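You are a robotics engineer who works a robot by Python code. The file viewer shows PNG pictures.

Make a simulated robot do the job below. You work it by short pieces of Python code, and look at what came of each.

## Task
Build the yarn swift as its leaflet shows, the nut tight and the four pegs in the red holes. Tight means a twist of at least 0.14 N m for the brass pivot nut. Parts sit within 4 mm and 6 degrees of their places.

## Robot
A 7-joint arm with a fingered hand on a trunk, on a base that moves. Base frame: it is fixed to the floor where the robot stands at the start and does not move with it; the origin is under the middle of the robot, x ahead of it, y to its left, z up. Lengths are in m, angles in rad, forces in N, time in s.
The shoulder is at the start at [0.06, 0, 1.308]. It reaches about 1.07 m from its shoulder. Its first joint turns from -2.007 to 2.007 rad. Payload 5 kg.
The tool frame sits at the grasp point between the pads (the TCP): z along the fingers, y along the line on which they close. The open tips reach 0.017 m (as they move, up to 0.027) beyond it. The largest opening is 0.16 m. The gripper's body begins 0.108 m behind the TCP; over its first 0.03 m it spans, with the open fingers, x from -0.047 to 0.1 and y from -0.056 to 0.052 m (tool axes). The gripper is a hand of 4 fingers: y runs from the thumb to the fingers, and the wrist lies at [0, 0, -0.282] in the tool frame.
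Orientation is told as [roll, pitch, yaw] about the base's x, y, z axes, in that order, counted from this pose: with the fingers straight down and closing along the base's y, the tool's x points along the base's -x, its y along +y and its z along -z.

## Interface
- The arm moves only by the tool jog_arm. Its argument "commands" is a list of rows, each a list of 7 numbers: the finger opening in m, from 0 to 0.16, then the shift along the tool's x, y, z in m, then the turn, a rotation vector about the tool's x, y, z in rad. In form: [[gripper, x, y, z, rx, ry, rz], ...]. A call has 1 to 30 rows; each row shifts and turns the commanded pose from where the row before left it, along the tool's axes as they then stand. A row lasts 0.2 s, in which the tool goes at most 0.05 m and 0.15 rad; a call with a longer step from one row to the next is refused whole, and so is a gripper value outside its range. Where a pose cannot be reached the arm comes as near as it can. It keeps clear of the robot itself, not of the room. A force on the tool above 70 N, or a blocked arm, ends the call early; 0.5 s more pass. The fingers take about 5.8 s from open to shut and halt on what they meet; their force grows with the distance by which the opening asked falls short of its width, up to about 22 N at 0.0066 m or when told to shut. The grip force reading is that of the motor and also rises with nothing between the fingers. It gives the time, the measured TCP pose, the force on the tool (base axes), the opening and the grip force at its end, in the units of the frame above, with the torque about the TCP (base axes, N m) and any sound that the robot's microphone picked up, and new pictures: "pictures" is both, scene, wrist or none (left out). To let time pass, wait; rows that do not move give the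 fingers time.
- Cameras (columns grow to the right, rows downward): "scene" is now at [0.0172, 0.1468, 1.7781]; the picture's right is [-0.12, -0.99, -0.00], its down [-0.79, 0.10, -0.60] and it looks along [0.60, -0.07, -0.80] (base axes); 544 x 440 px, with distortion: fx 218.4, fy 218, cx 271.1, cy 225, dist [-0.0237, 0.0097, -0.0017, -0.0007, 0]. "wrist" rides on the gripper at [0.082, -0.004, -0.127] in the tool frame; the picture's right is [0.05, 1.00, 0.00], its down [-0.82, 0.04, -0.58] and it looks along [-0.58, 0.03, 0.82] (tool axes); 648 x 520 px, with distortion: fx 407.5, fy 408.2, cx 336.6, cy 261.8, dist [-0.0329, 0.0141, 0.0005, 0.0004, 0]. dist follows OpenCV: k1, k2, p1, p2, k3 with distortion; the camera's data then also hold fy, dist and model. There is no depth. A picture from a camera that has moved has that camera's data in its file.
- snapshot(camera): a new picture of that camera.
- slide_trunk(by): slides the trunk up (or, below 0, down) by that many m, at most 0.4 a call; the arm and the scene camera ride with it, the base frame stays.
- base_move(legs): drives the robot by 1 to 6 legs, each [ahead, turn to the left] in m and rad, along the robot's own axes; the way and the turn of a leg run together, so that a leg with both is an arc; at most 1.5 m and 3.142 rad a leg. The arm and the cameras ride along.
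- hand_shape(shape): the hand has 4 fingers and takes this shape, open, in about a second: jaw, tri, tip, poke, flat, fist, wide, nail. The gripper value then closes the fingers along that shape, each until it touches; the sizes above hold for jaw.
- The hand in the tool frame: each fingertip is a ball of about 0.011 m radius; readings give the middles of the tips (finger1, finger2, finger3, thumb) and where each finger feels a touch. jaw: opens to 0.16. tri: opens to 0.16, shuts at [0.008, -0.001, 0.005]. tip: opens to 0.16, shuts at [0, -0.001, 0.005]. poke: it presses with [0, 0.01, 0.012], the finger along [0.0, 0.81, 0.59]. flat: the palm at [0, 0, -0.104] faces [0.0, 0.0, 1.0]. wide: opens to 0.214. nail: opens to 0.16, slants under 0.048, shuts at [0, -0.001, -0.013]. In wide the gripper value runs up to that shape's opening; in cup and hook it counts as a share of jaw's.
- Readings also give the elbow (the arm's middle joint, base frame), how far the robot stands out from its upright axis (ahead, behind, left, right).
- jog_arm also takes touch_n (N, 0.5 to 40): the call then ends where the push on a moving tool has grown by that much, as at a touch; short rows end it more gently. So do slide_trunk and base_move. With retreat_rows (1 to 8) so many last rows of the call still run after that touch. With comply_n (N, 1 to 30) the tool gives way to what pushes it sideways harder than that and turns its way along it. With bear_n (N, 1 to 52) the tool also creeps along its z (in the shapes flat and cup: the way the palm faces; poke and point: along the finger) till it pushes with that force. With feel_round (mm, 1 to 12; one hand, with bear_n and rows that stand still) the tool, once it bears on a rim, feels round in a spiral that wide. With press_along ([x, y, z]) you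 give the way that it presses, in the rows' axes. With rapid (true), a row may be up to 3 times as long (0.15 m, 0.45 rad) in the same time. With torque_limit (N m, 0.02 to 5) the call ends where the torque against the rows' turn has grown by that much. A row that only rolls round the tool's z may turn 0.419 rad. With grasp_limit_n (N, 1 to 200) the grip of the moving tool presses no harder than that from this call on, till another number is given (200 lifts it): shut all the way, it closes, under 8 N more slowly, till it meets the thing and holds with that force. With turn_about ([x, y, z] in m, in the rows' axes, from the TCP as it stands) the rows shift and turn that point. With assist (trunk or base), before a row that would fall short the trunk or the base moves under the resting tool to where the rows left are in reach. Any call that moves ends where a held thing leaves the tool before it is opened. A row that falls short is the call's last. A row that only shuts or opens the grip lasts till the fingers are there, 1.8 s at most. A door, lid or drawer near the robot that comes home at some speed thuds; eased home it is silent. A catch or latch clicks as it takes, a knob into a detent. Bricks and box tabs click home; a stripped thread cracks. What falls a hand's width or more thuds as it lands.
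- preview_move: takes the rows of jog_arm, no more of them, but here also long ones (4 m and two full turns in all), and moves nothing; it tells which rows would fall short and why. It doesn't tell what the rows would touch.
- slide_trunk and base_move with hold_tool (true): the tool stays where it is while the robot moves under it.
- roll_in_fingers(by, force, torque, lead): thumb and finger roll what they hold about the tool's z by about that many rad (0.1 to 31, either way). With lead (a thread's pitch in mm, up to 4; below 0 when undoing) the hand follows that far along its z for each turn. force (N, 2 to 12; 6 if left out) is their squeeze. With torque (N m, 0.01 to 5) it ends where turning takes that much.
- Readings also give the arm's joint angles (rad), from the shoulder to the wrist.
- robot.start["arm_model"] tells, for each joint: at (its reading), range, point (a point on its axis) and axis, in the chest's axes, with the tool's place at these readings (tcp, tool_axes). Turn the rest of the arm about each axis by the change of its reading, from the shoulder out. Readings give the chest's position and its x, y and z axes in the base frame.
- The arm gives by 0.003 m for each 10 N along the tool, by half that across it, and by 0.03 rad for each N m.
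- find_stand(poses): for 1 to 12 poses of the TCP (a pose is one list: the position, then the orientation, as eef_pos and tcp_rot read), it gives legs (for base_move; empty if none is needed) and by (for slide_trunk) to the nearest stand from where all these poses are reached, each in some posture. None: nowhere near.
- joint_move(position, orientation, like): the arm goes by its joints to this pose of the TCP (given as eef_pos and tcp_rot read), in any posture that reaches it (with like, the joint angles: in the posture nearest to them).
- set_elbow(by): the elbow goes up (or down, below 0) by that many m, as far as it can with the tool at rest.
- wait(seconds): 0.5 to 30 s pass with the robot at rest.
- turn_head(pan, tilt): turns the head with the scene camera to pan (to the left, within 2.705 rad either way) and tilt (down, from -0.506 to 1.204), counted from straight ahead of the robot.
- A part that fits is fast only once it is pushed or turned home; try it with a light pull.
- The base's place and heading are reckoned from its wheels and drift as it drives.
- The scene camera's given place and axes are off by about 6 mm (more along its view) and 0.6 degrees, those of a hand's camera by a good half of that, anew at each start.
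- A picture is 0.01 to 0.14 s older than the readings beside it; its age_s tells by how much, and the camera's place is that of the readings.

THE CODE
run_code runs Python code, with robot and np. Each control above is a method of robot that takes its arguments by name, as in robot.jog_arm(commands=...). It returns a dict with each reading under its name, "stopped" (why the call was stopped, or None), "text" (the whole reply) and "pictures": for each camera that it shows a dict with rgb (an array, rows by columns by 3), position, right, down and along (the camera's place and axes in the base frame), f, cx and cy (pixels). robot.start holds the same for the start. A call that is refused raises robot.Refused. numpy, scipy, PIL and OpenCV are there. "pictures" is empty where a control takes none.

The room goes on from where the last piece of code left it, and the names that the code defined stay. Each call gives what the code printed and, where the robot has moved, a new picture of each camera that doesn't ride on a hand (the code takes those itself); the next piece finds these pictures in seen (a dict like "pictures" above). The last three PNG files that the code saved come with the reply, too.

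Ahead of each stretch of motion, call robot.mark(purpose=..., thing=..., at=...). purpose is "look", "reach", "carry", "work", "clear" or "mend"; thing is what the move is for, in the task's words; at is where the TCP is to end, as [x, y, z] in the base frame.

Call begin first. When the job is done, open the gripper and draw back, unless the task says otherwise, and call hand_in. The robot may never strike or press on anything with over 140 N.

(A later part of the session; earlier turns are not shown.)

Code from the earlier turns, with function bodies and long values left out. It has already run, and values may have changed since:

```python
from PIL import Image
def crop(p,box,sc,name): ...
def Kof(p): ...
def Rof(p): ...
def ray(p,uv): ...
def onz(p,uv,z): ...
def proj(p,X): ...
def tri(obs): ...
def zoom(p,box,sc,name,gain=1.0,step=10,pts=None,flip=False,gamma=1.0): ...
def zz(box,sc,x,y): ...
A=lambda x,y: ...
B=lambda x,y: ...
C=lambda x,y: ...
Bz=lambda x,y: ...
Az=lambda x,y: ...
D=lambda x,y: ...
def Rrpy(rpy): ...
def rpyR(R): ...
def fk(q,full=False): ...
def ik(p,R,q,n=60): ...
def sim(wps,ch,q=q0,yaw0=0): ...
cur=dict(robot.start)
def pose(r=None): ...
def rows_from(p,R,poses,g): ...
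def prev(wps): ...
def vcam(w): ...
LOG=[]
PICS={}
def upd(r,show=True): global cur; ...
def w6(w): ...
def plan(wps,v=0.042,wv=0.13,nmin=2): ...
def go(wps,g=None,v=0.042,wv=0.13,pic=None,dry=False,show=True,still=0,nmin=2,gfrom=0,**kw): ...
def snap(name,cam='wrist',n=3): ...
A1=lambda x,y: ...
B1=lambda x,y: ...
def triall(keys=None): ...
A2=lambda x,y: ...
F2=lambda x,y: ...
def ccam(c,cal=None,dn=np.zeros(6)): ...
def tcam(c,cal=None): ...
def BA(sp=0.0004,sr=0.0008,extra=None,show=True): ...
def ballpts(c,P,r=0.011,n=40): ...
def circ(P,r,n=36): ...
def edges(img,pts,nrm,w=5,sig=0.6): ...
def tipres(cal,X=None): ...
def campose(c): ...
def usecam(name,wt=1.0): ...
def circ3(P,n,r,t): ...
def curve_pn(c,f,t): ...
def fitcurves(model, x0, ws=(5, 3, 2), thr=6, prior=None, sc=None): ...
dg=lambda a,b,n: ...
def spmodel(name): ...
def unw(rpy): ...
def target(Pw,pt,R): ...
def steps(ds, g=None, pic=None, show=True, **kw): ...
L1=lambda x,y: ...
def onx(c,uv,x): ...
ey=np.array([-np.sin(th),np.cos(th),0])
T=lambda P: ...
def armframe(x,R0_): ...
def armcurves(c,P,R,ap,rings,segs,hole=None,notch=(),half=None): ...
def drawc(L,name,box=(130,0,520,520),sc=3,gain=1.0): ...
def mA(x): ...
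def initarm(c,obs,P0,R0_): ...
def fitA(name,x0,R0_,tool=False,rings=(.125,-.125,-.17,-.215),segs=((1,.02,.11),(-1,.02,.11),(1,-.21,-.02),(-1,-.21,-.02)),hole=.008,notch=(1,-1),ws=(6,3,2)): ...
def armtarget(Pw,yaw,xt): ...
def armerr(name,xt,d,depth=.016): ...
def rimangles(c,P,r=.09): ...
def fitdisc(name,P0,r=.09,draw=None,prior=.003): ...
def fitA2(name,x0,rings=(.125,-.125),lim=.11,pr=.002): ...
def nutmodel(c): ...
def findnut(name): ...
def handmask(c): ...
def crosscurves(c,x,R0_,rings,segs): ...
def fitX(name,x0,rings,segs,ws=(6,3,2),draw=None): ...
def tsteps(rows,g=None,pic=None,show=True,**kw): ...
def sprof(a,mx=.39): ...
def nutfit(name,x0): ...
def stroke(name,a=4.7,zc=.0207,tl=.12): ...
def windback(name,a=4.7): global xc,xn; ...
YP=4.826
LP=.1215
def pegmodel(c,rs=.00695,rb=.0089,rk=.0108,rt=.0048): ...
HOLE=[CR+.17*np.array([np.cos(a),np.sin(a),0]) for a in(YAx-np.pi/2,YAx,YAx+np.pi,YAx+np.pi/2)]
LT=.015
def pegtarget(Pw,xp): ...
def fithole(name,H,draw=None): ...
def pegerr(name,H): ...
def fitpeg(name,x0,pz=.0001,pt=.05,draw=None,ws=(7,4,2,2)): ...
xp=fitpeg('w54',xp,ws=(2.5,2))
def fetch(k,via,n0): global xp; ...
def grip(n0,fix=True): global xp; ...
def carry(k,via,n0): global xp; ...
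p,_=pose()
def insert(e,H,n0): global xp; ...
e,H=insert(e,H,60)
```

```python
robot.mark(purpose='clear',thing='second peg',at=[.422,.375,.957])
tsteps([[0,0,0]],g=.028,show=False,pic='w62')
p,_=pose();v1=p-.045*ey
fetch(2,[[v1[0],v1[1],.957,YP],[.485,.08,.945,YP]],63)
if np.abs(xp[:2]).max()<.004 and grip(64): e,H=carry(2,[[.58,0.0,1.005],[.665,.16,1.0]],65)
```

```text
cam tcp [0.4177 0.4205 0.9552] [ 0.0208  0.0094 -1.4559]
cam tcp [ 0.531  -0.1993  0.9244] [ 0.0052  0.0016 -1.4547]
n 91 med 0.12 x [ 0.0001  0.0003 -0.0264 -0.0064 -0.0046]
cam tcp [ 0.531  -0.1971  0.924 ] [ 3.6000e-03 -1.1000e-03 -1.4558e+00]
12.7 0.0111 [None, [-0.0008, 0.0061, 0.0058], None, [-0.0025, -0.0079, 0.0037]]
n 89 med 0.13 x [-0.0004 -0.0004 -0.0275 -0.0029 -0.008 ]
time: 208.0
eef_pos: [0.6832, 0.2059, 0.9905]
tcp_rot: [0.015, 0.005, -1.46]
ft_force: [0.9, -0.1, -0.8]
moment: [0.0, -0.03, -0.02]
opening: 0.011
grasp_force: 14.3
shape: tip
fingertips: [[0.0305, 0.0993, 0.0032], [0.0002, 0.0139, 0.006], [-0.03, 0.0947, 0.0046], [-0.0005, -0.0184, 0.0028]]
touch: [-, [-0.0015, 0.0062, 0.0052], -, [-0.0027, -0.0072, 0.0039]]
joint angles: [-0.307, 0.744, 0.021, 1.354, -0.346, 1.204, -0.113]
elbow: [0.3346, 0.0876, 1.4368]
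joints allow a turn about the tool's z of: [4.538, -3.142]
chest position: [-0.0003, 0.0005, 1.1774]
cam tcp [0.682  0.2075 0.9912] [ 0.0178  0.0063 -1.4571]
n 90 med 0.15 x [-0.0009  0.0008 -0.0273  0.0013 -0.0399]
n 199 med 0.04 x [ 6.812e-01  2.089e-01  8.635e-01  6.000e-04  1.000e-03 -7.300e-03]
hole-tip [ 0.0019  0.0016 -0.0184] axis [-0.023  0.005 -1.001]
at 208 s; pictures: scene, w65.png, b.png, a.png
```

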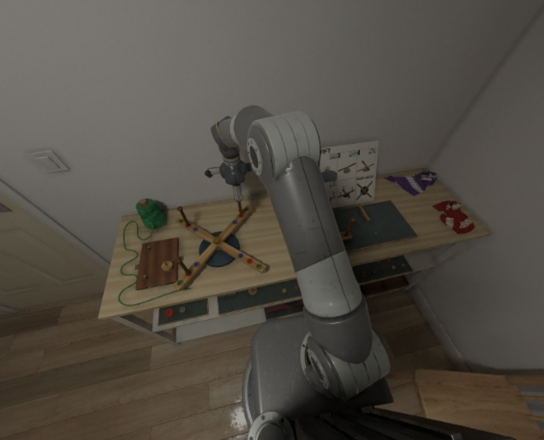

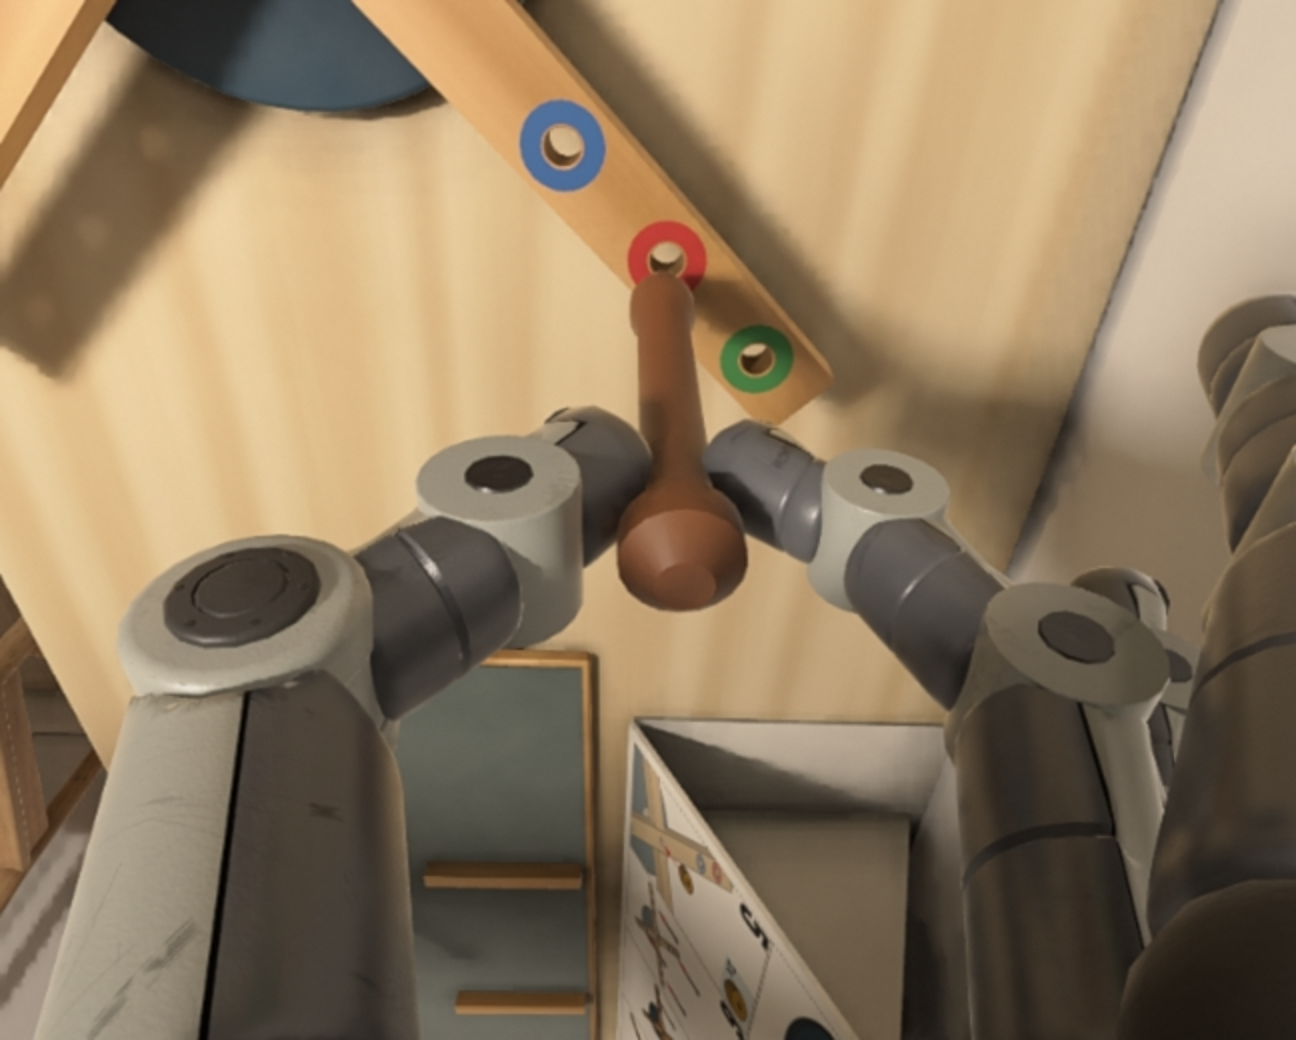

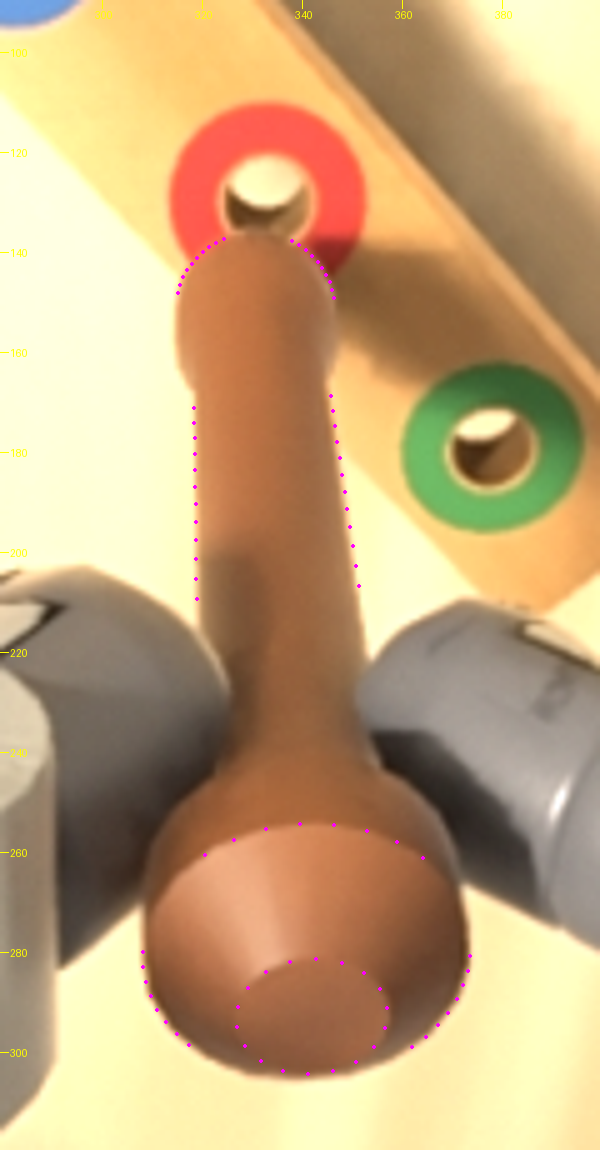

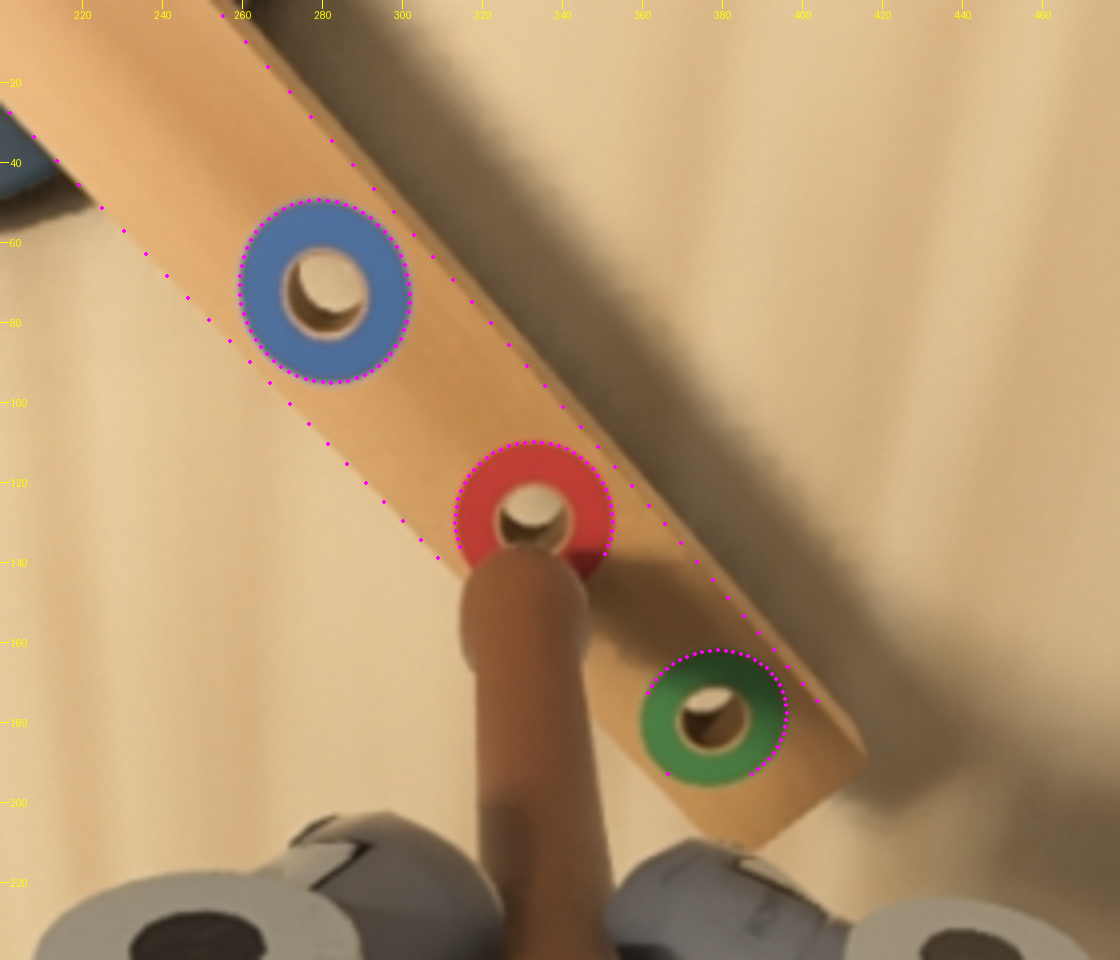

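```python
def insert(e,H,n0):
    global xp
    p,Rt=pose();n=Rt@np.array([xp[3],xp[4],1.]);om=.85*np.cross(n,[0,0,-1]);rr=Rt@xp[:3]+n*(LP+LT)
    d=np.r_[(e-np.cross(om,rr))*[.8,.8,1]+[0,0,.004],om]
    steps([d*[.5,.5,.3,.5,.5,.5],d*[.4,.4,.45,.4,.4,.4],d*[.1,.1,.25,.1,.1,.1]],pic=f'w{n0}',show=False)
    xp=fitpeg(f'w{n0}',xp,ws=(2.5,2));H=fithole(f'w{n0}',H);e=pegerr(f'w{n0}',H)
    if np.linalg.norm(e[:2])>.003 or e[2]>.0005:print('check');return None,H
    D_=-e[2]+.0138+.001-.0015;n=int(np.ceil(D_/.003))
    r=steps([[e[0]*.9,e[1]*.9,-.0015]]+[[0,0,-D_/n]]*n,touch_n=2.5,pic=f'w{n0+1}')
    xp=fitpeg(f'w{n0+1}',xp,ws=(2.5,2));H=fithole(f'w{n0+1}',H,'a.png');return pegerr(f'w{n0+1}',H),H
e,H=insert(e,H,66)
```

```text
cam tcp [0.683  0.2072 0.9759] [ 0.035  -0.0079 -1.4568]
n 90 med 0.16 x [-0.0009  0.0008 -0.0273  0.0031 -0.0414]
n 189 med 0.05 x [6.820e-01 2.079e-01 8.622e-01 7.000e-04 8.000e-04 1.800e-03]
hole-tip [-0.0002  0.0022 -0.0043] axis [-0.006 -0.006 -1.001]
time: 210.7
eef_pos: [0.6829, 0.2107, 0.9582]
tcp_rot: [0.035, -0.008, -1.459]
ft_force: [0.3, -0.4, -0.9]
moment: [-0.01, -0.01, 0.01]
opening: 0.0101
grasp_force: 13.4
shape: tip
fingertips: [[0.0299, 0.0959, 0.0036], [0.0002, 0.0139, 0.006], [-0.03, 0.0947, 0.0046], [-0.0003, -0.0183, 0.0035]]
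touch: [-, [0.0005, 0.006, 0.0056], -, [-0.0017, -0.0077, 0.004]]
joint angles: [-0.323, 0.777, 0.016, 1.386, -0.332, 1.107, -0.061]
elbow: [0.3424, 0.0927, 1.4247]
joints allow a turn about the tool's z of: [4.363, -3.316]
chest position: [-0.0002, 0.0006, 1.1774]
cam tcp [0.6829 0.2107 0.9569] [ 0.0342 -0.0071 -1.4579]
n 90 med 0.17 x [-0.0009  0.0005 -0.0272  0.0042 -0.0296]
n 154 med 0.07 x [ 0.6829  0.2089  0.8609 -0.     -0.0014 -0.0061]
hole-tip [-0.0004 -0.0007  0.0133] axis [ 0.005 -0.002 -1.   ]
at 211 s; pictures: scene, w66.png, w67.png, a.png
```

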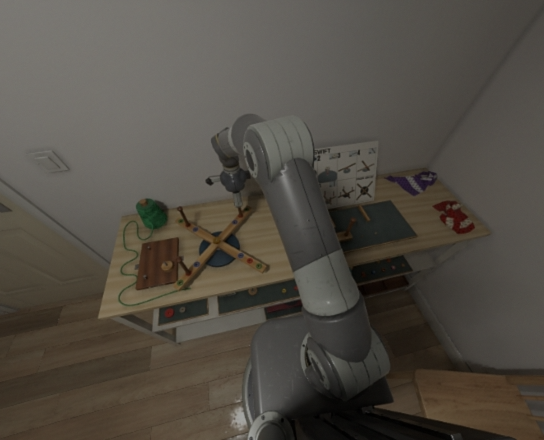

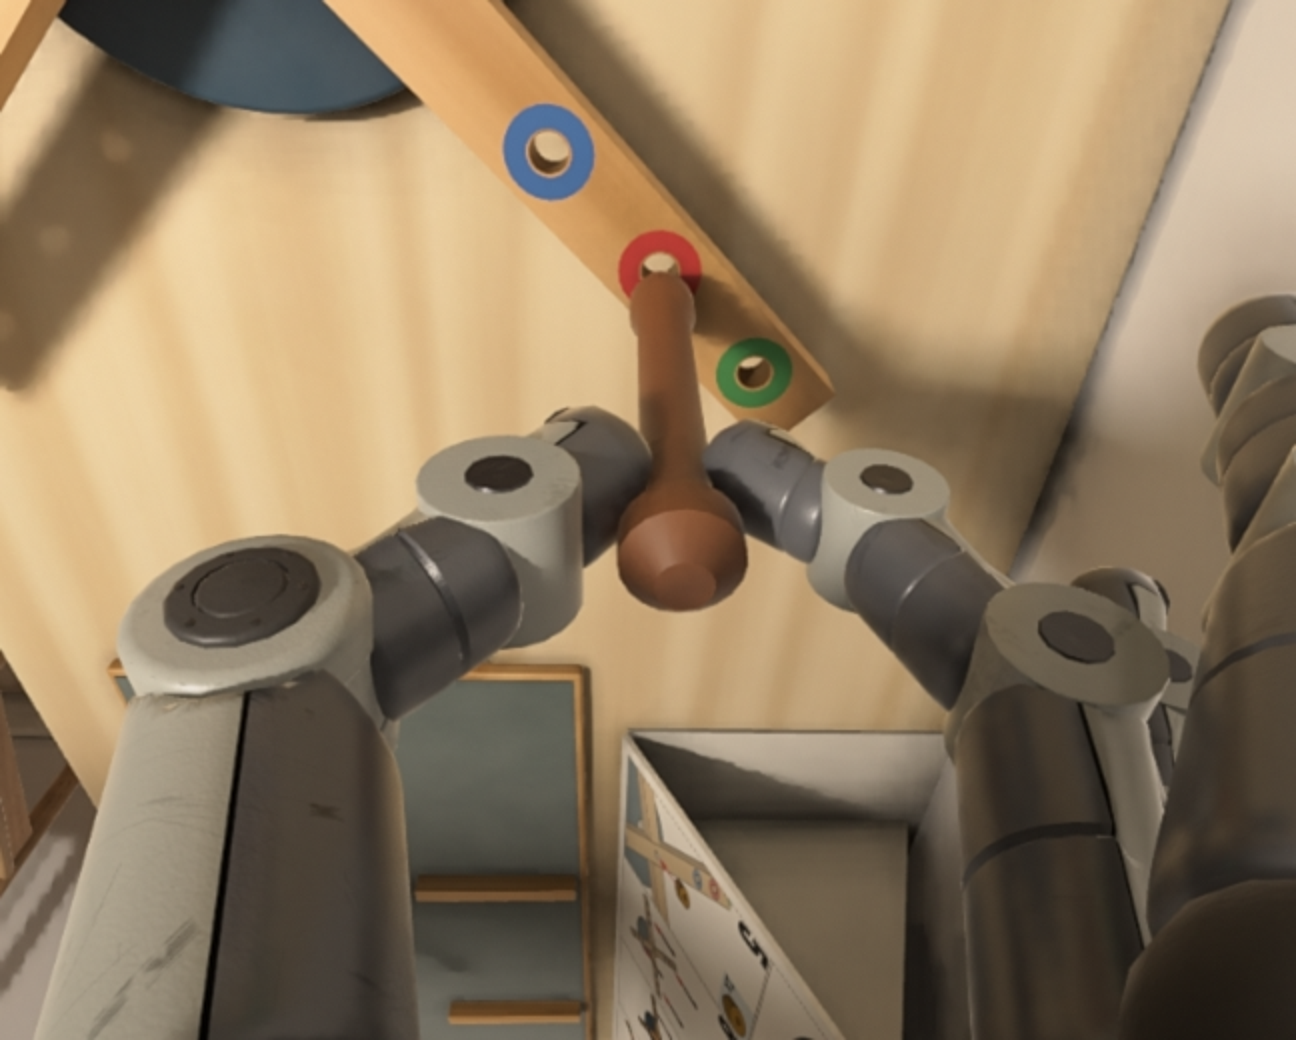

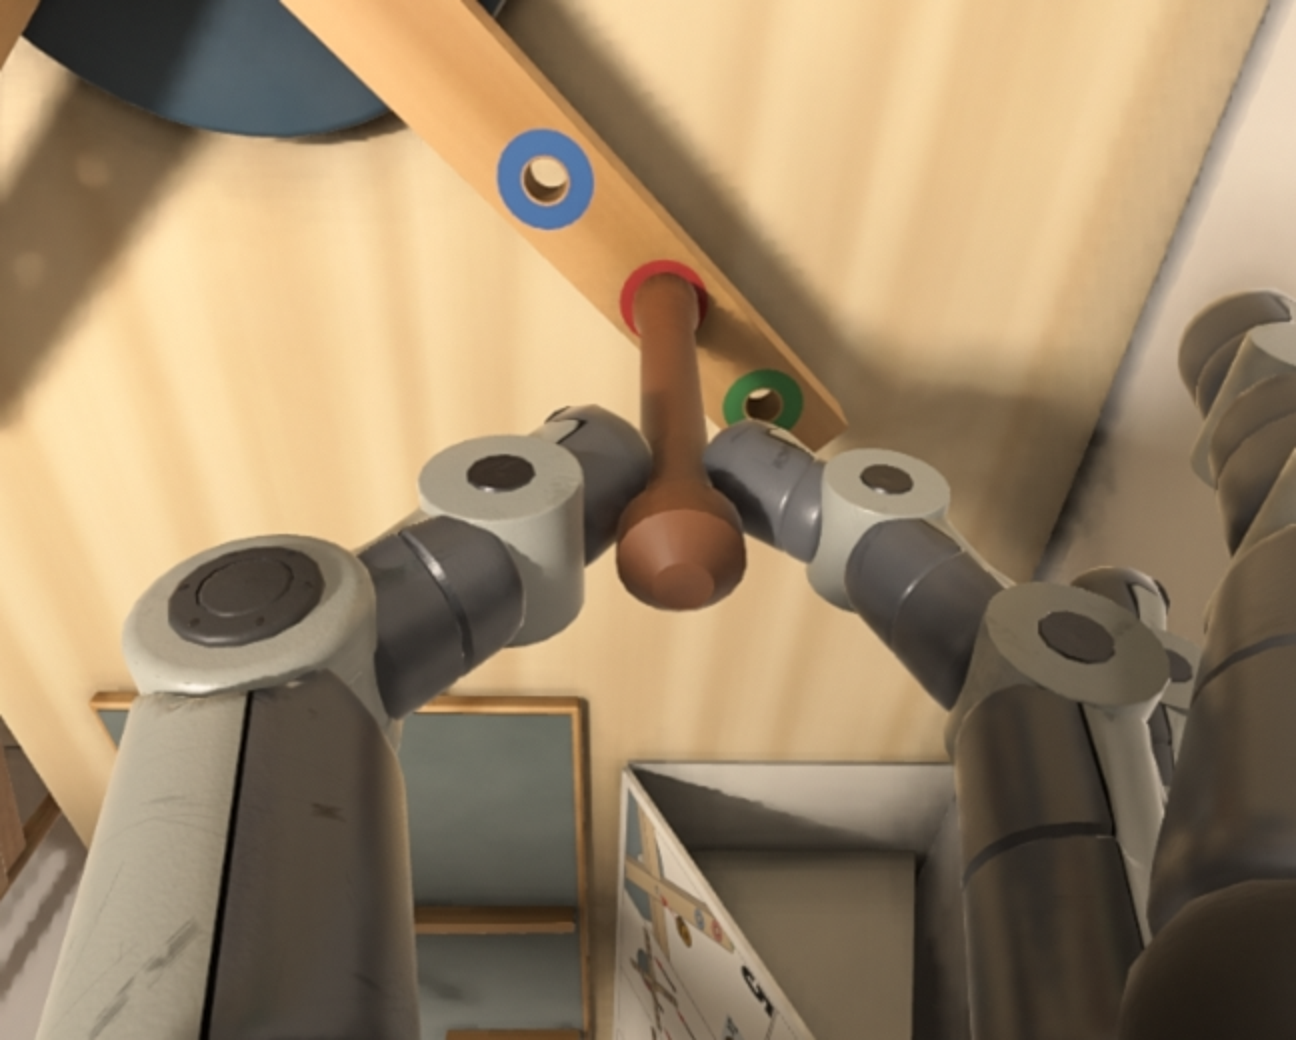

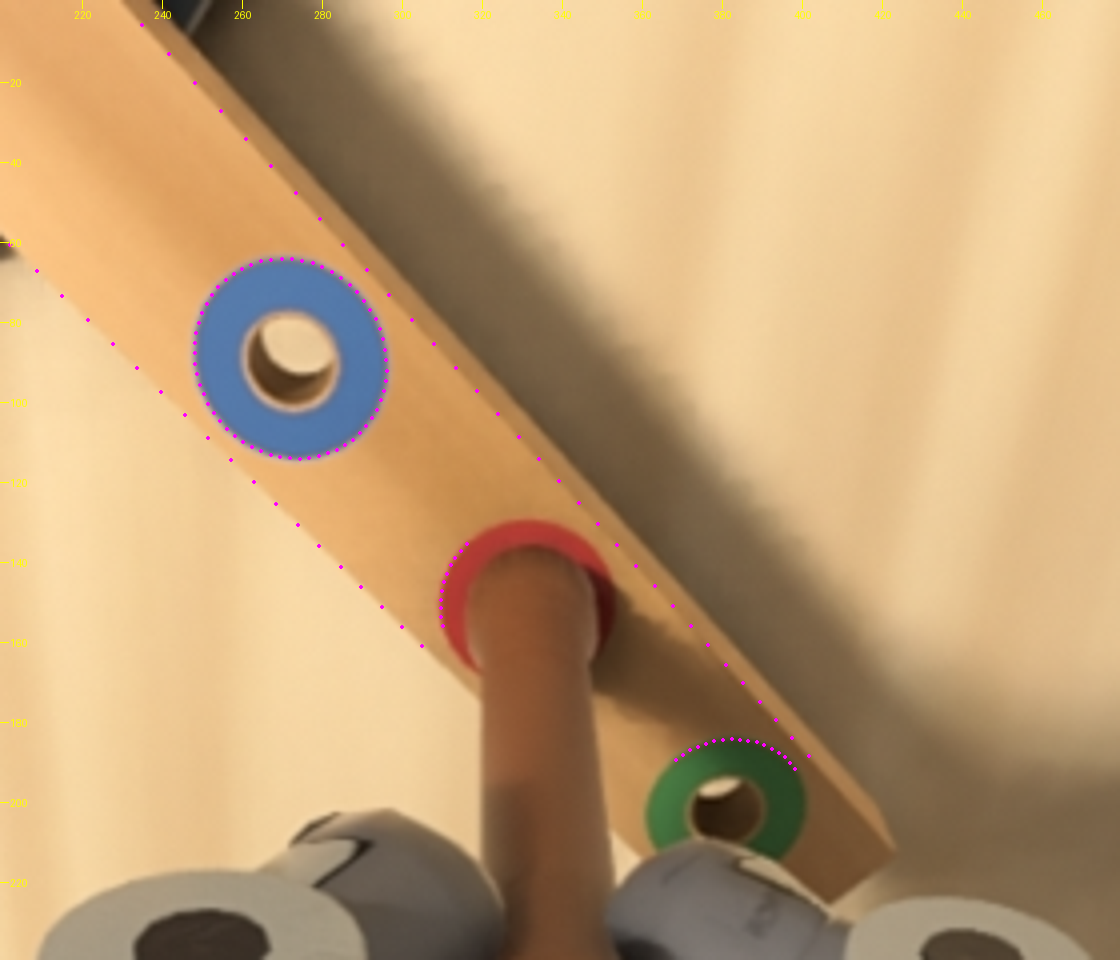

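```python
robot.mark(purpose='clear',thing='third peg',at=[.688,.166,.957])
tsteps([[0,0,0]],g=.028,show=False,pic='w68')
p,_=pose();v1=p-.045*ey
fetch(3,[[v1[0],v1[1],.957,YP],[.58,0.0,.945,YP]],69)
HOLE[3]=HOLE[3]+[.0008,-.0006,0]
if np.abs(xp[:2]).max()<.004 and grip(70): e,H=carry(3,[[.50,-.04,1.005],[.45,.13,1.0]],71)
```

```text
cam tcp [0.683  0.2106 0.9571] [ 0.0351 -0.0073 -1.4576]
cam tcp [ 0.538  -0.2596  0.9223] [ 0.002   0.0044 -1.4563]
n 91 med 0.14 x [ 0.0024 -0.0005 -0.0298 -0.007  -0.0022]
cam tcp [ 0.5385 -0.2594  0.922 ] [ 3.4000e-03  6.0000e-04 -1.4565e+00]
13.7 0.0128 [None, [-0.0003, 0.0071, 0.005], None, [0.0006, -0.0085, 0.0023]]
n 90 med 0.15 x [ 0.0011 -0.0002 -0.0312 -0.0059 -0.0053]
time: 220.6
eef_pos: [0.442, 0.1825, 0.9887]
tcp_rot: [0.017, 0.011, -1.459]
ft_force: [0.6, -0.5, 0.1]
moment: [-0.01, -0.03, 0.02]
opening: 0.0127
grasp_force: 13.8
shape: tip
fingertips: [[0.03, 0.0996, 0.0027], [-0.0006, 0.0136, 0.0056], [-0.0293, 0.0945, 0.0038], [-0.0001, -0.018, 0.0025]]
touch: [-, [-0.0016, 0.0064, 0.0055], -, [-0.0002, -0.0083, 0.0029]]
joint angles: [-0.243, 0.25, 0.22, 2.19, -0.288, 0.801, 0.197]
elbow: [0.1864, 0.0397, 1.543]
joints allow a turn about the tool's z of: [2.967, -3.84]
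chest position: [-0.0005, 0.0005, 1.1774]
cam tcp [0.4422 0.1838 0.9892] [ 0.0183  0.0114 -1.4582]
n 90 med 0.18 x [ 0.0005  0.0008 -0.0306 -0.0029 -0.0323]
n 197 med 0.04 x [ 4.438e-01  1.826e-01  8.632e-01 -1.000e-04 -4.000e-04 -3.100e-03]
hole-tip [ 0.0034 -0.0023 -0.02  ] axis [-0.015  0.007 -1.   ]
at 221 s; pictures: scene, w71.png, b.png, a.png
```

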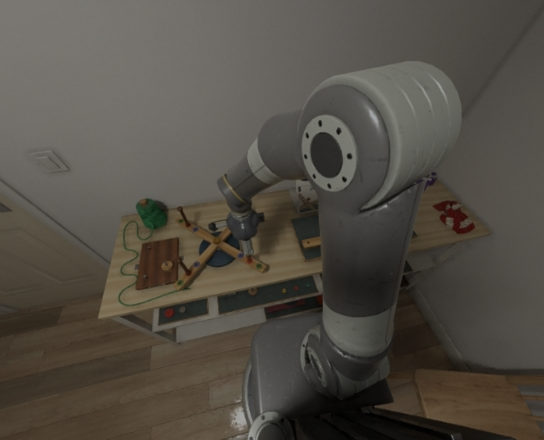

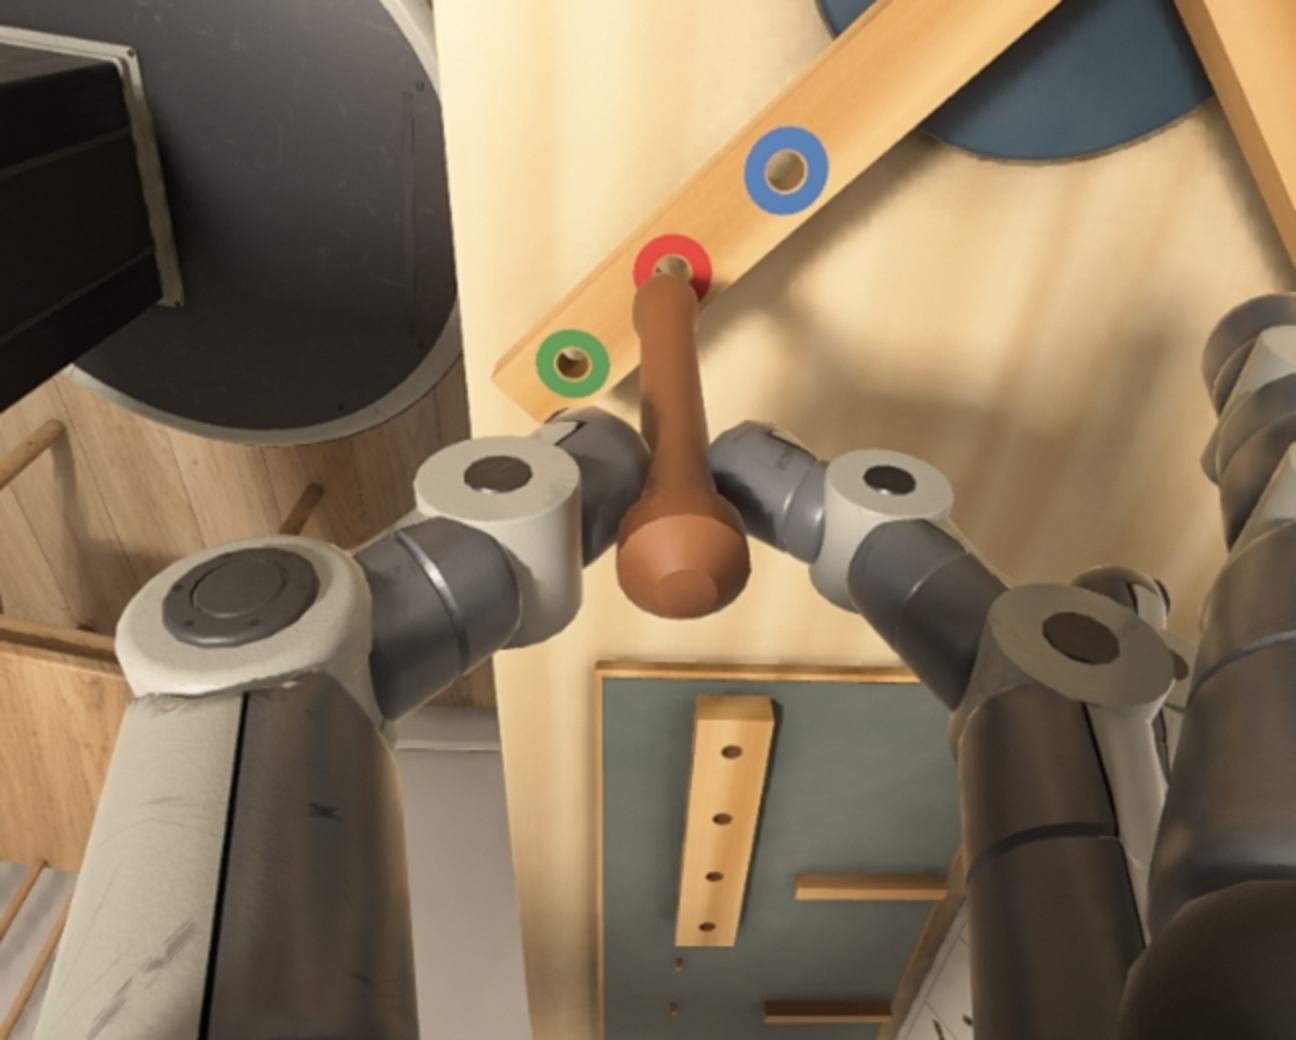

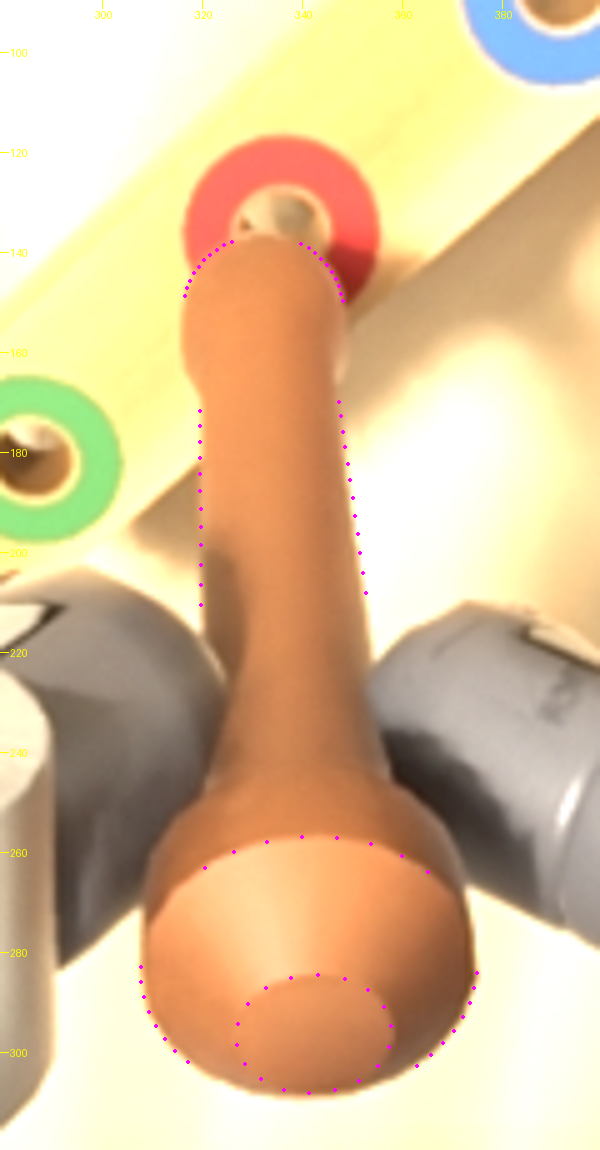

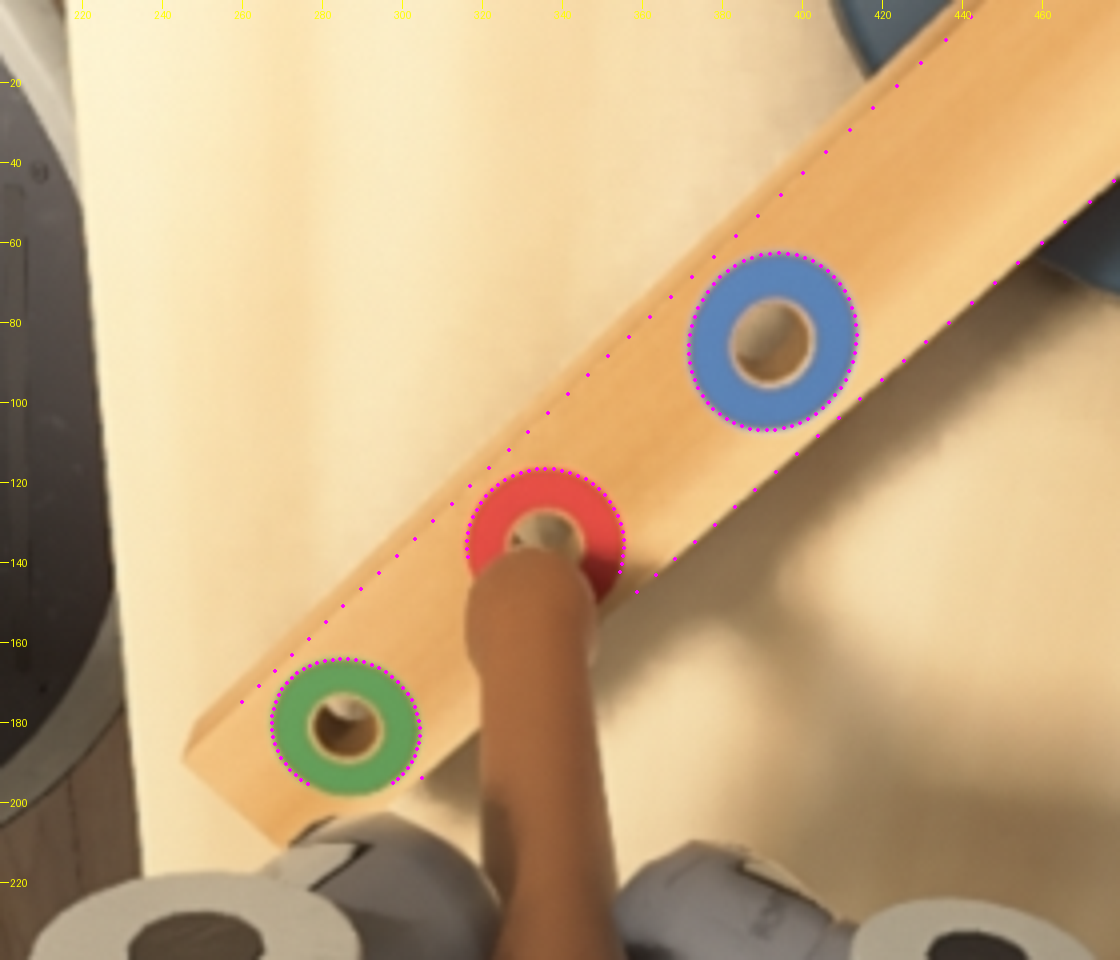

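```python
e,H=insert(e,H,72)
```

```text
cam tcp [0.4453 0.1824 0.9722] [ 3.1500e-02 -1.3000e-03 -1.4569e+00]
n 90 med 0.21 x [ 0.0005  0.0008 -0.0306 -0.0011 -0.0336]
n 177 med 0.04 x [ 4.438e-01  1.830e-01  8.627e-01 -2.000e-04 -3.000e-04  1.900e-03]
hole-tip [-0.001   0.0004 -0.0035] axis [-0.002 -0.003 -1.001]
time: 223.3
eef_pos: [0.443, 0.1812, 0.9555]
tcp_rot: [0.033, -0.002, -1.457]
ft_force: [-0.5, -0.2, 0.0]
moment: [0.0, -0.01, 0.02]
opening: 0.0127
grasp_force: 13.8
shape: tip
fingertips: [[0.03, 0.0996, 0.0027], [-0.0006, 0.0136, 0.0056], [-0.0293, 0.0945, 0.0038], [-0.0001, -0.018, 0.0025]]
touch: [-, [-0.0012, 0.0062, 0.0047], -, [0.0005, -0.0077, 0.0033]]
joint angles: [-0.269, 0.316, 0.199, 2.215, -0.311, 0.686, 0.278]
elbow: [0.2092, 0.0481, 1.5352]
joints allow a turn about the tool's z of: [4.712, -3.84]
chest position: [-0.0003, 0.0006, 1.1774]
cam tcp [0.4438 0.1811 0.955 ] [ 3.3500e-02 -1.3000e-03 -1.4576e+00]
n 91 med 0.15 x [ 0.0004  0.0009 -0.0306 -0.0008 -0.0349]
n 171 med 0.04 x [ 4.439e-01  1.810e-01  8.631e-01  4.000e-04 -2.800e-03 -5.300e-03]
hole-tip [ 0.0004 -0.0002  0.0141] axis [-1.000e-03 -2.000e-03 -1.001e+00]
at 223 s; pictures: scene, w72.png, w73.png, a.png
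```

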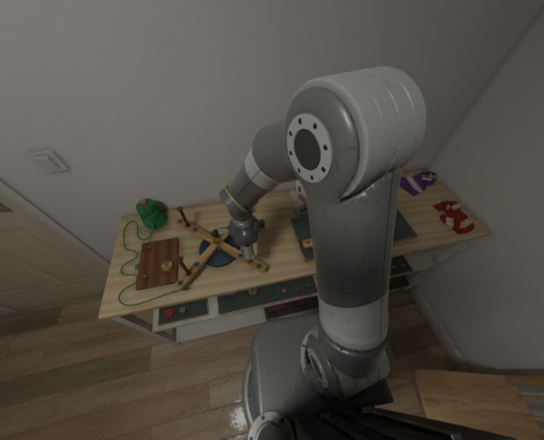

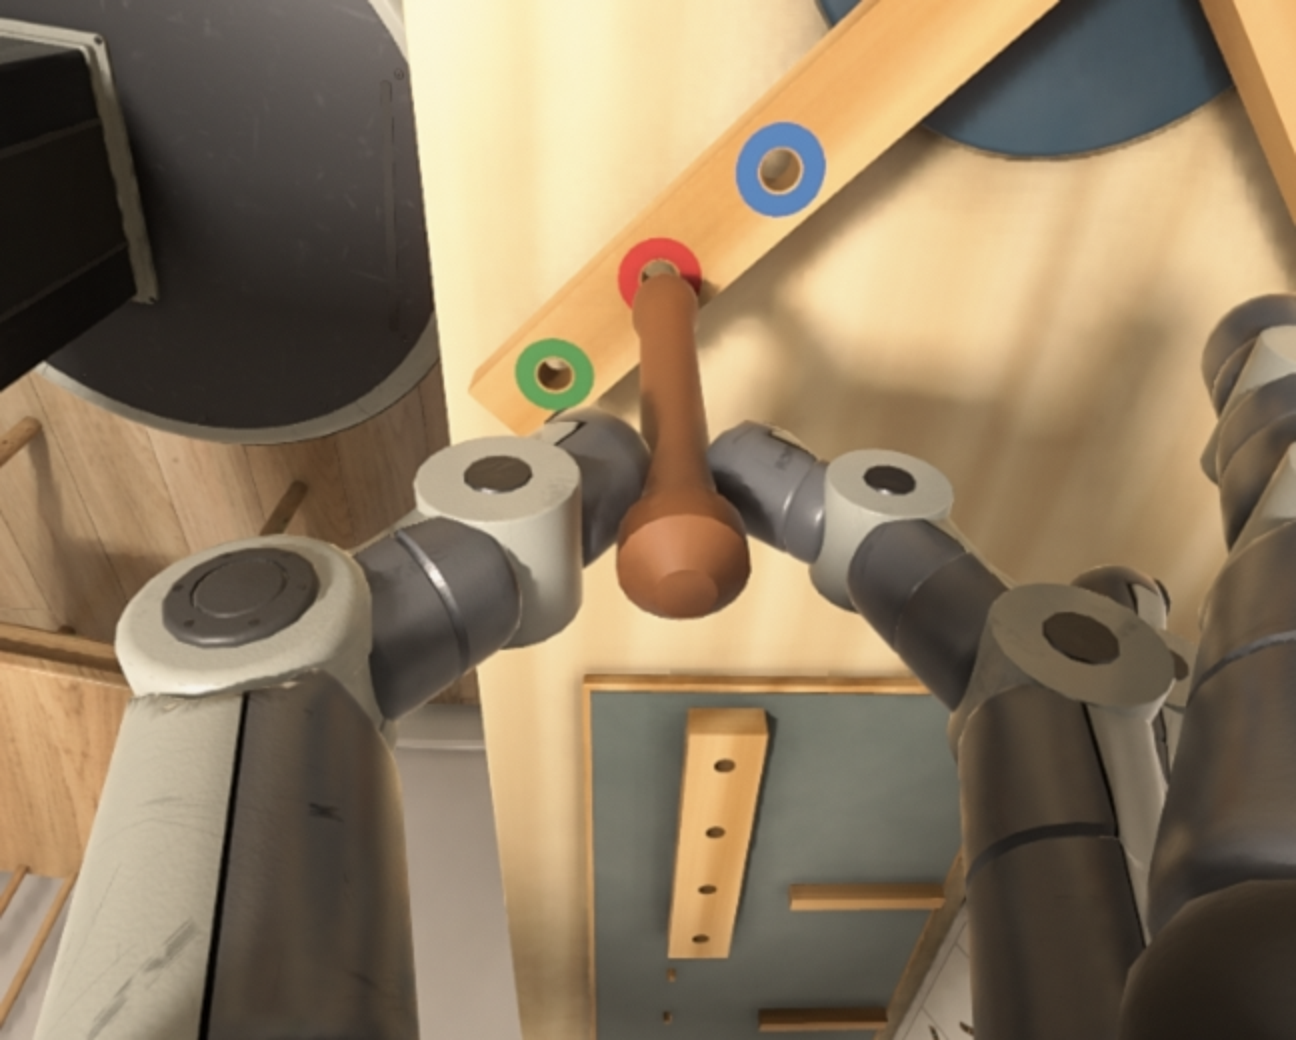

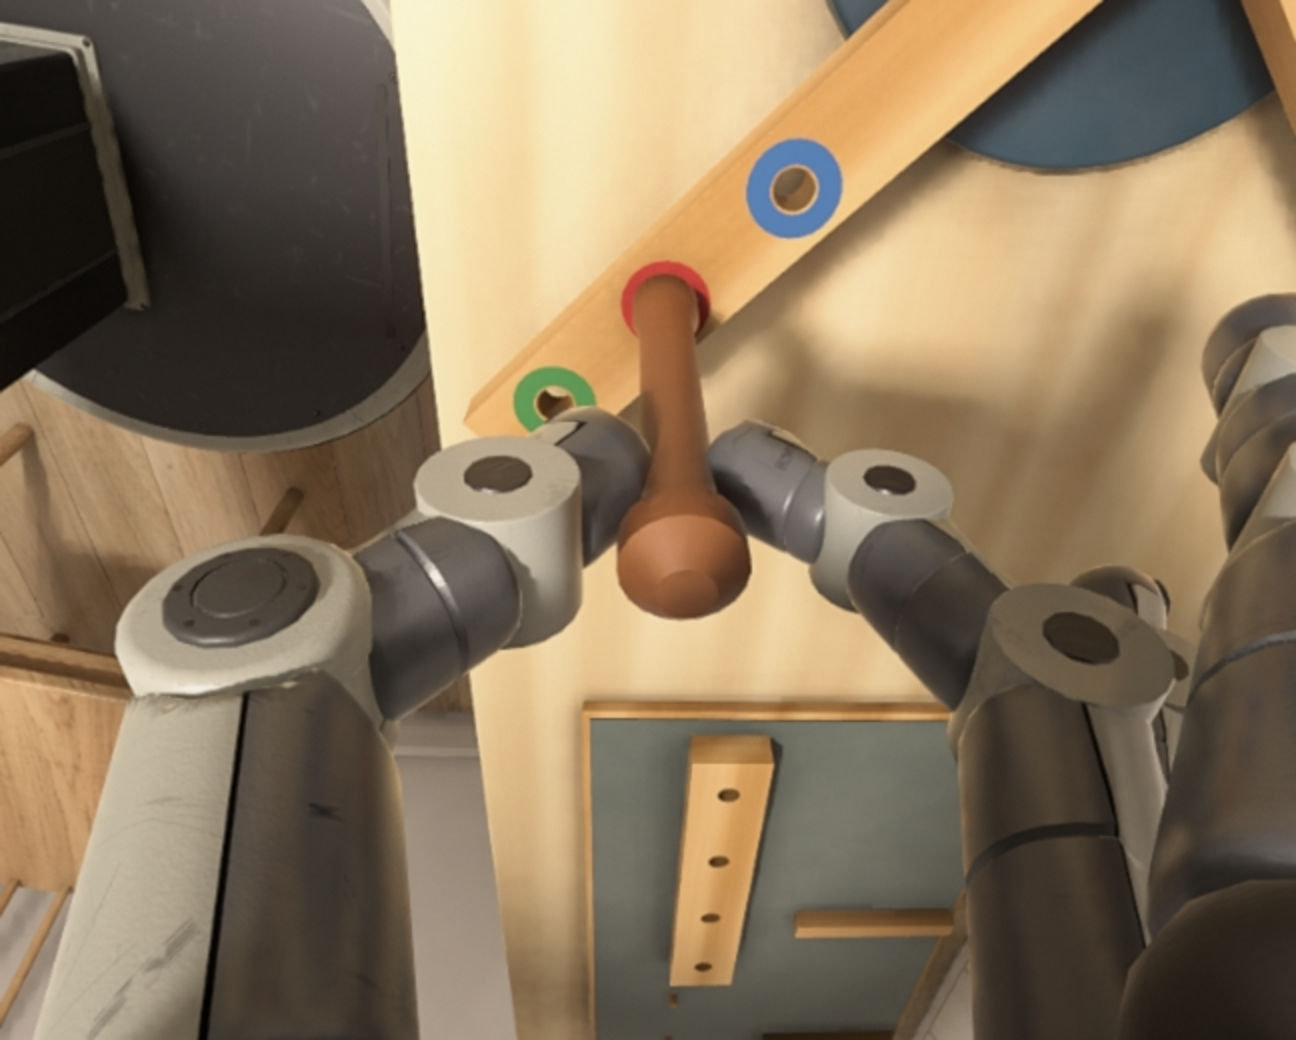

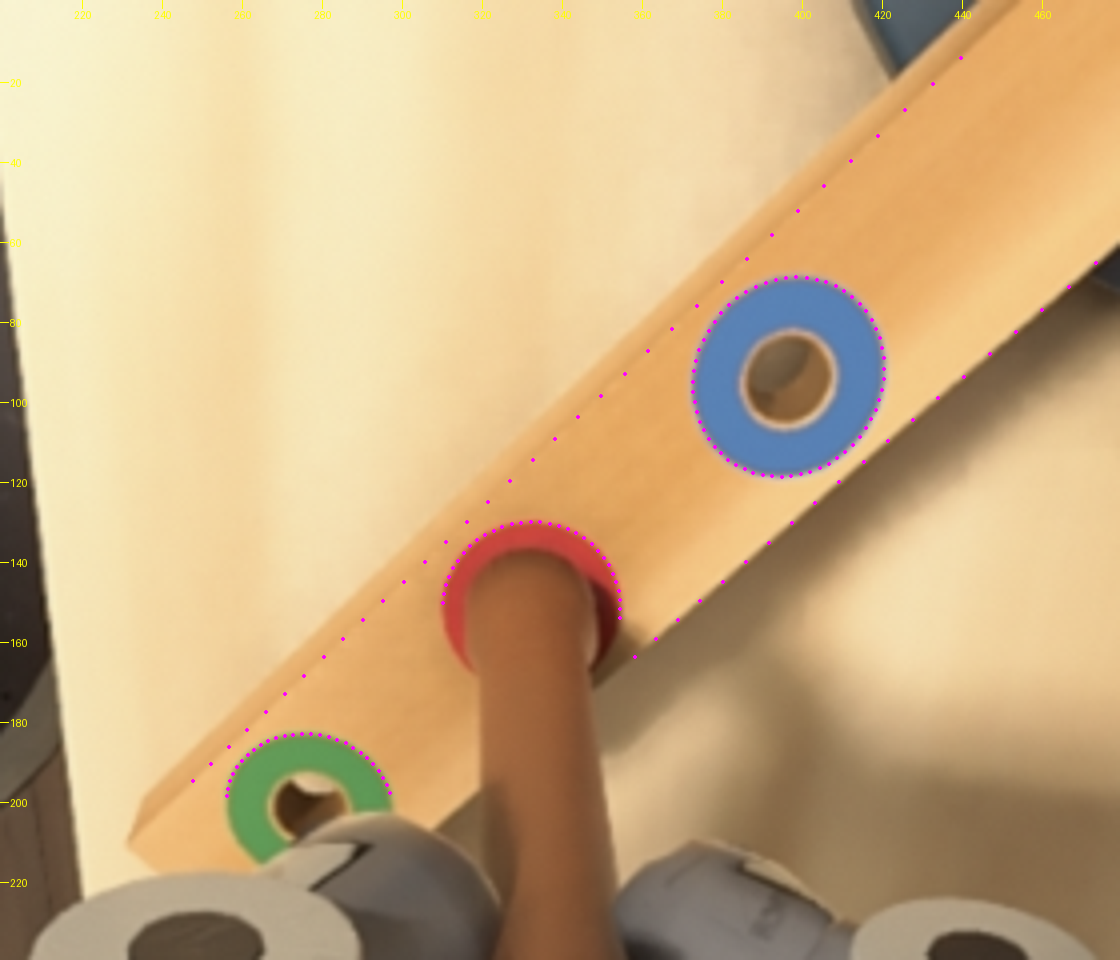

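```python
robot.mark(purpose='clear',thing='fourth peg and the finished yarn swift',at=[.46,-.14,1.05])
tsteps([[0,0,0]],g=.03,show=False,pic='w74')
p,_=pose();v1=p-.045*ey
go([[v1[0],v1[1],.962,YP],[.46,-.14,1.05,YP]],g=.10)
snap('s75','scene');S=PICS['s75']
import io,contextlib
for n,k in(('w55',0),('w62',1),('w68',2),('w74',3)):
    with contextlib.redirect_stdout(io.StringIO()):
        p,Rt=campose(PICS[n]);xp=fitpeg(n,np.array([0,.0005,p[2]-.985,-.002,-.028]),pz=.003,ws=(3,2,2));Hh=fithole(n,HOLE[k])
    ax=Rt@np.array([xp[3],xp[4],1]);top=p+Rt@xp[:3]
    print(n,'top over arm',round(top[2]-Hh[2],4),'foot off',((top+ax*LP-Hh)[:2]).round(4),'lean deg',np.degrees(np.linalg.norm(ax[:2])).round(1))
Hs=np.array([[.655,.4465,.862],[.4172,.4209,.862],[.6825,.2089,.862],[.4435,.1812,.862]])
o=np.array([216.2,240.3])-proj(S,[.5487,.3146,.8785])[0]
zoom(S,(160,185,285,300),9,'a.png',gain=2,pts=np.vstack([proj(S,Hs),proj(S,Hs+[0,0,.115])])+o)
a=PICS['s2']['rgb'][130:330,90:500];b=S['rgb'][130:330,90:500]
Image.fromarray(np.clip(np.vstack([a,b])*1.7,0,255).astype(np.uint8)).resize((1230,1200),Image.BICUBIC).save('b.png')
print([l['text'] for l in LOG if any(w in l['text'].lower() for w in('sound','thud','crack','click'))])
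```

```text
cam tcp [0.4437 0.181  0.9552] [ 3.4100e-02 -1.2000e-03 -1.4578e+00]
time: 227.3
eef_pos: [0.4601, -0.1394, 1.0497]
tcp_rot: [0.0, 0.003, -1.459]
ft_force: [-0.2, 0.0, -0.4]
moment: [0.0, 0.01, 0.02]
opening: 0.0986
grasp_force: 0.0
shape: tip
fingertips: [[0.0306, 0.1243, -0.015], [0.0, 0.0598, 0.0061], [-0.0301, 0.1237, -0.0138], [0.0004, -0.0628, 0.0039]]
joint angles: [0.326, 0.152, -0.016, 2.119, -0.265, 1.018, -0.73]
elbow: [0.1503, -0.032, 1.5544]
joints allow a turn about the tool's z of: [3.84, -2.269]
chest position: [-0.0003, 0.0004, 1.1773]
w55 top over arm 0.1223 foot off [ 0.0002 -0.0001] lean deg 0.2
w62 top over arm 0.1227 foot off [-0.0002  0.0003] lean deg 0.3
w68 top over arm 0.1227 foot off [0.0004 0.0005] lean deg 0.2
w74 top over arm 0.1225 foot off [-0.0004  0.0003] lean deg 0.2
[]
at 227 s; pictures: scene, s75.png, a.png, b.png
```

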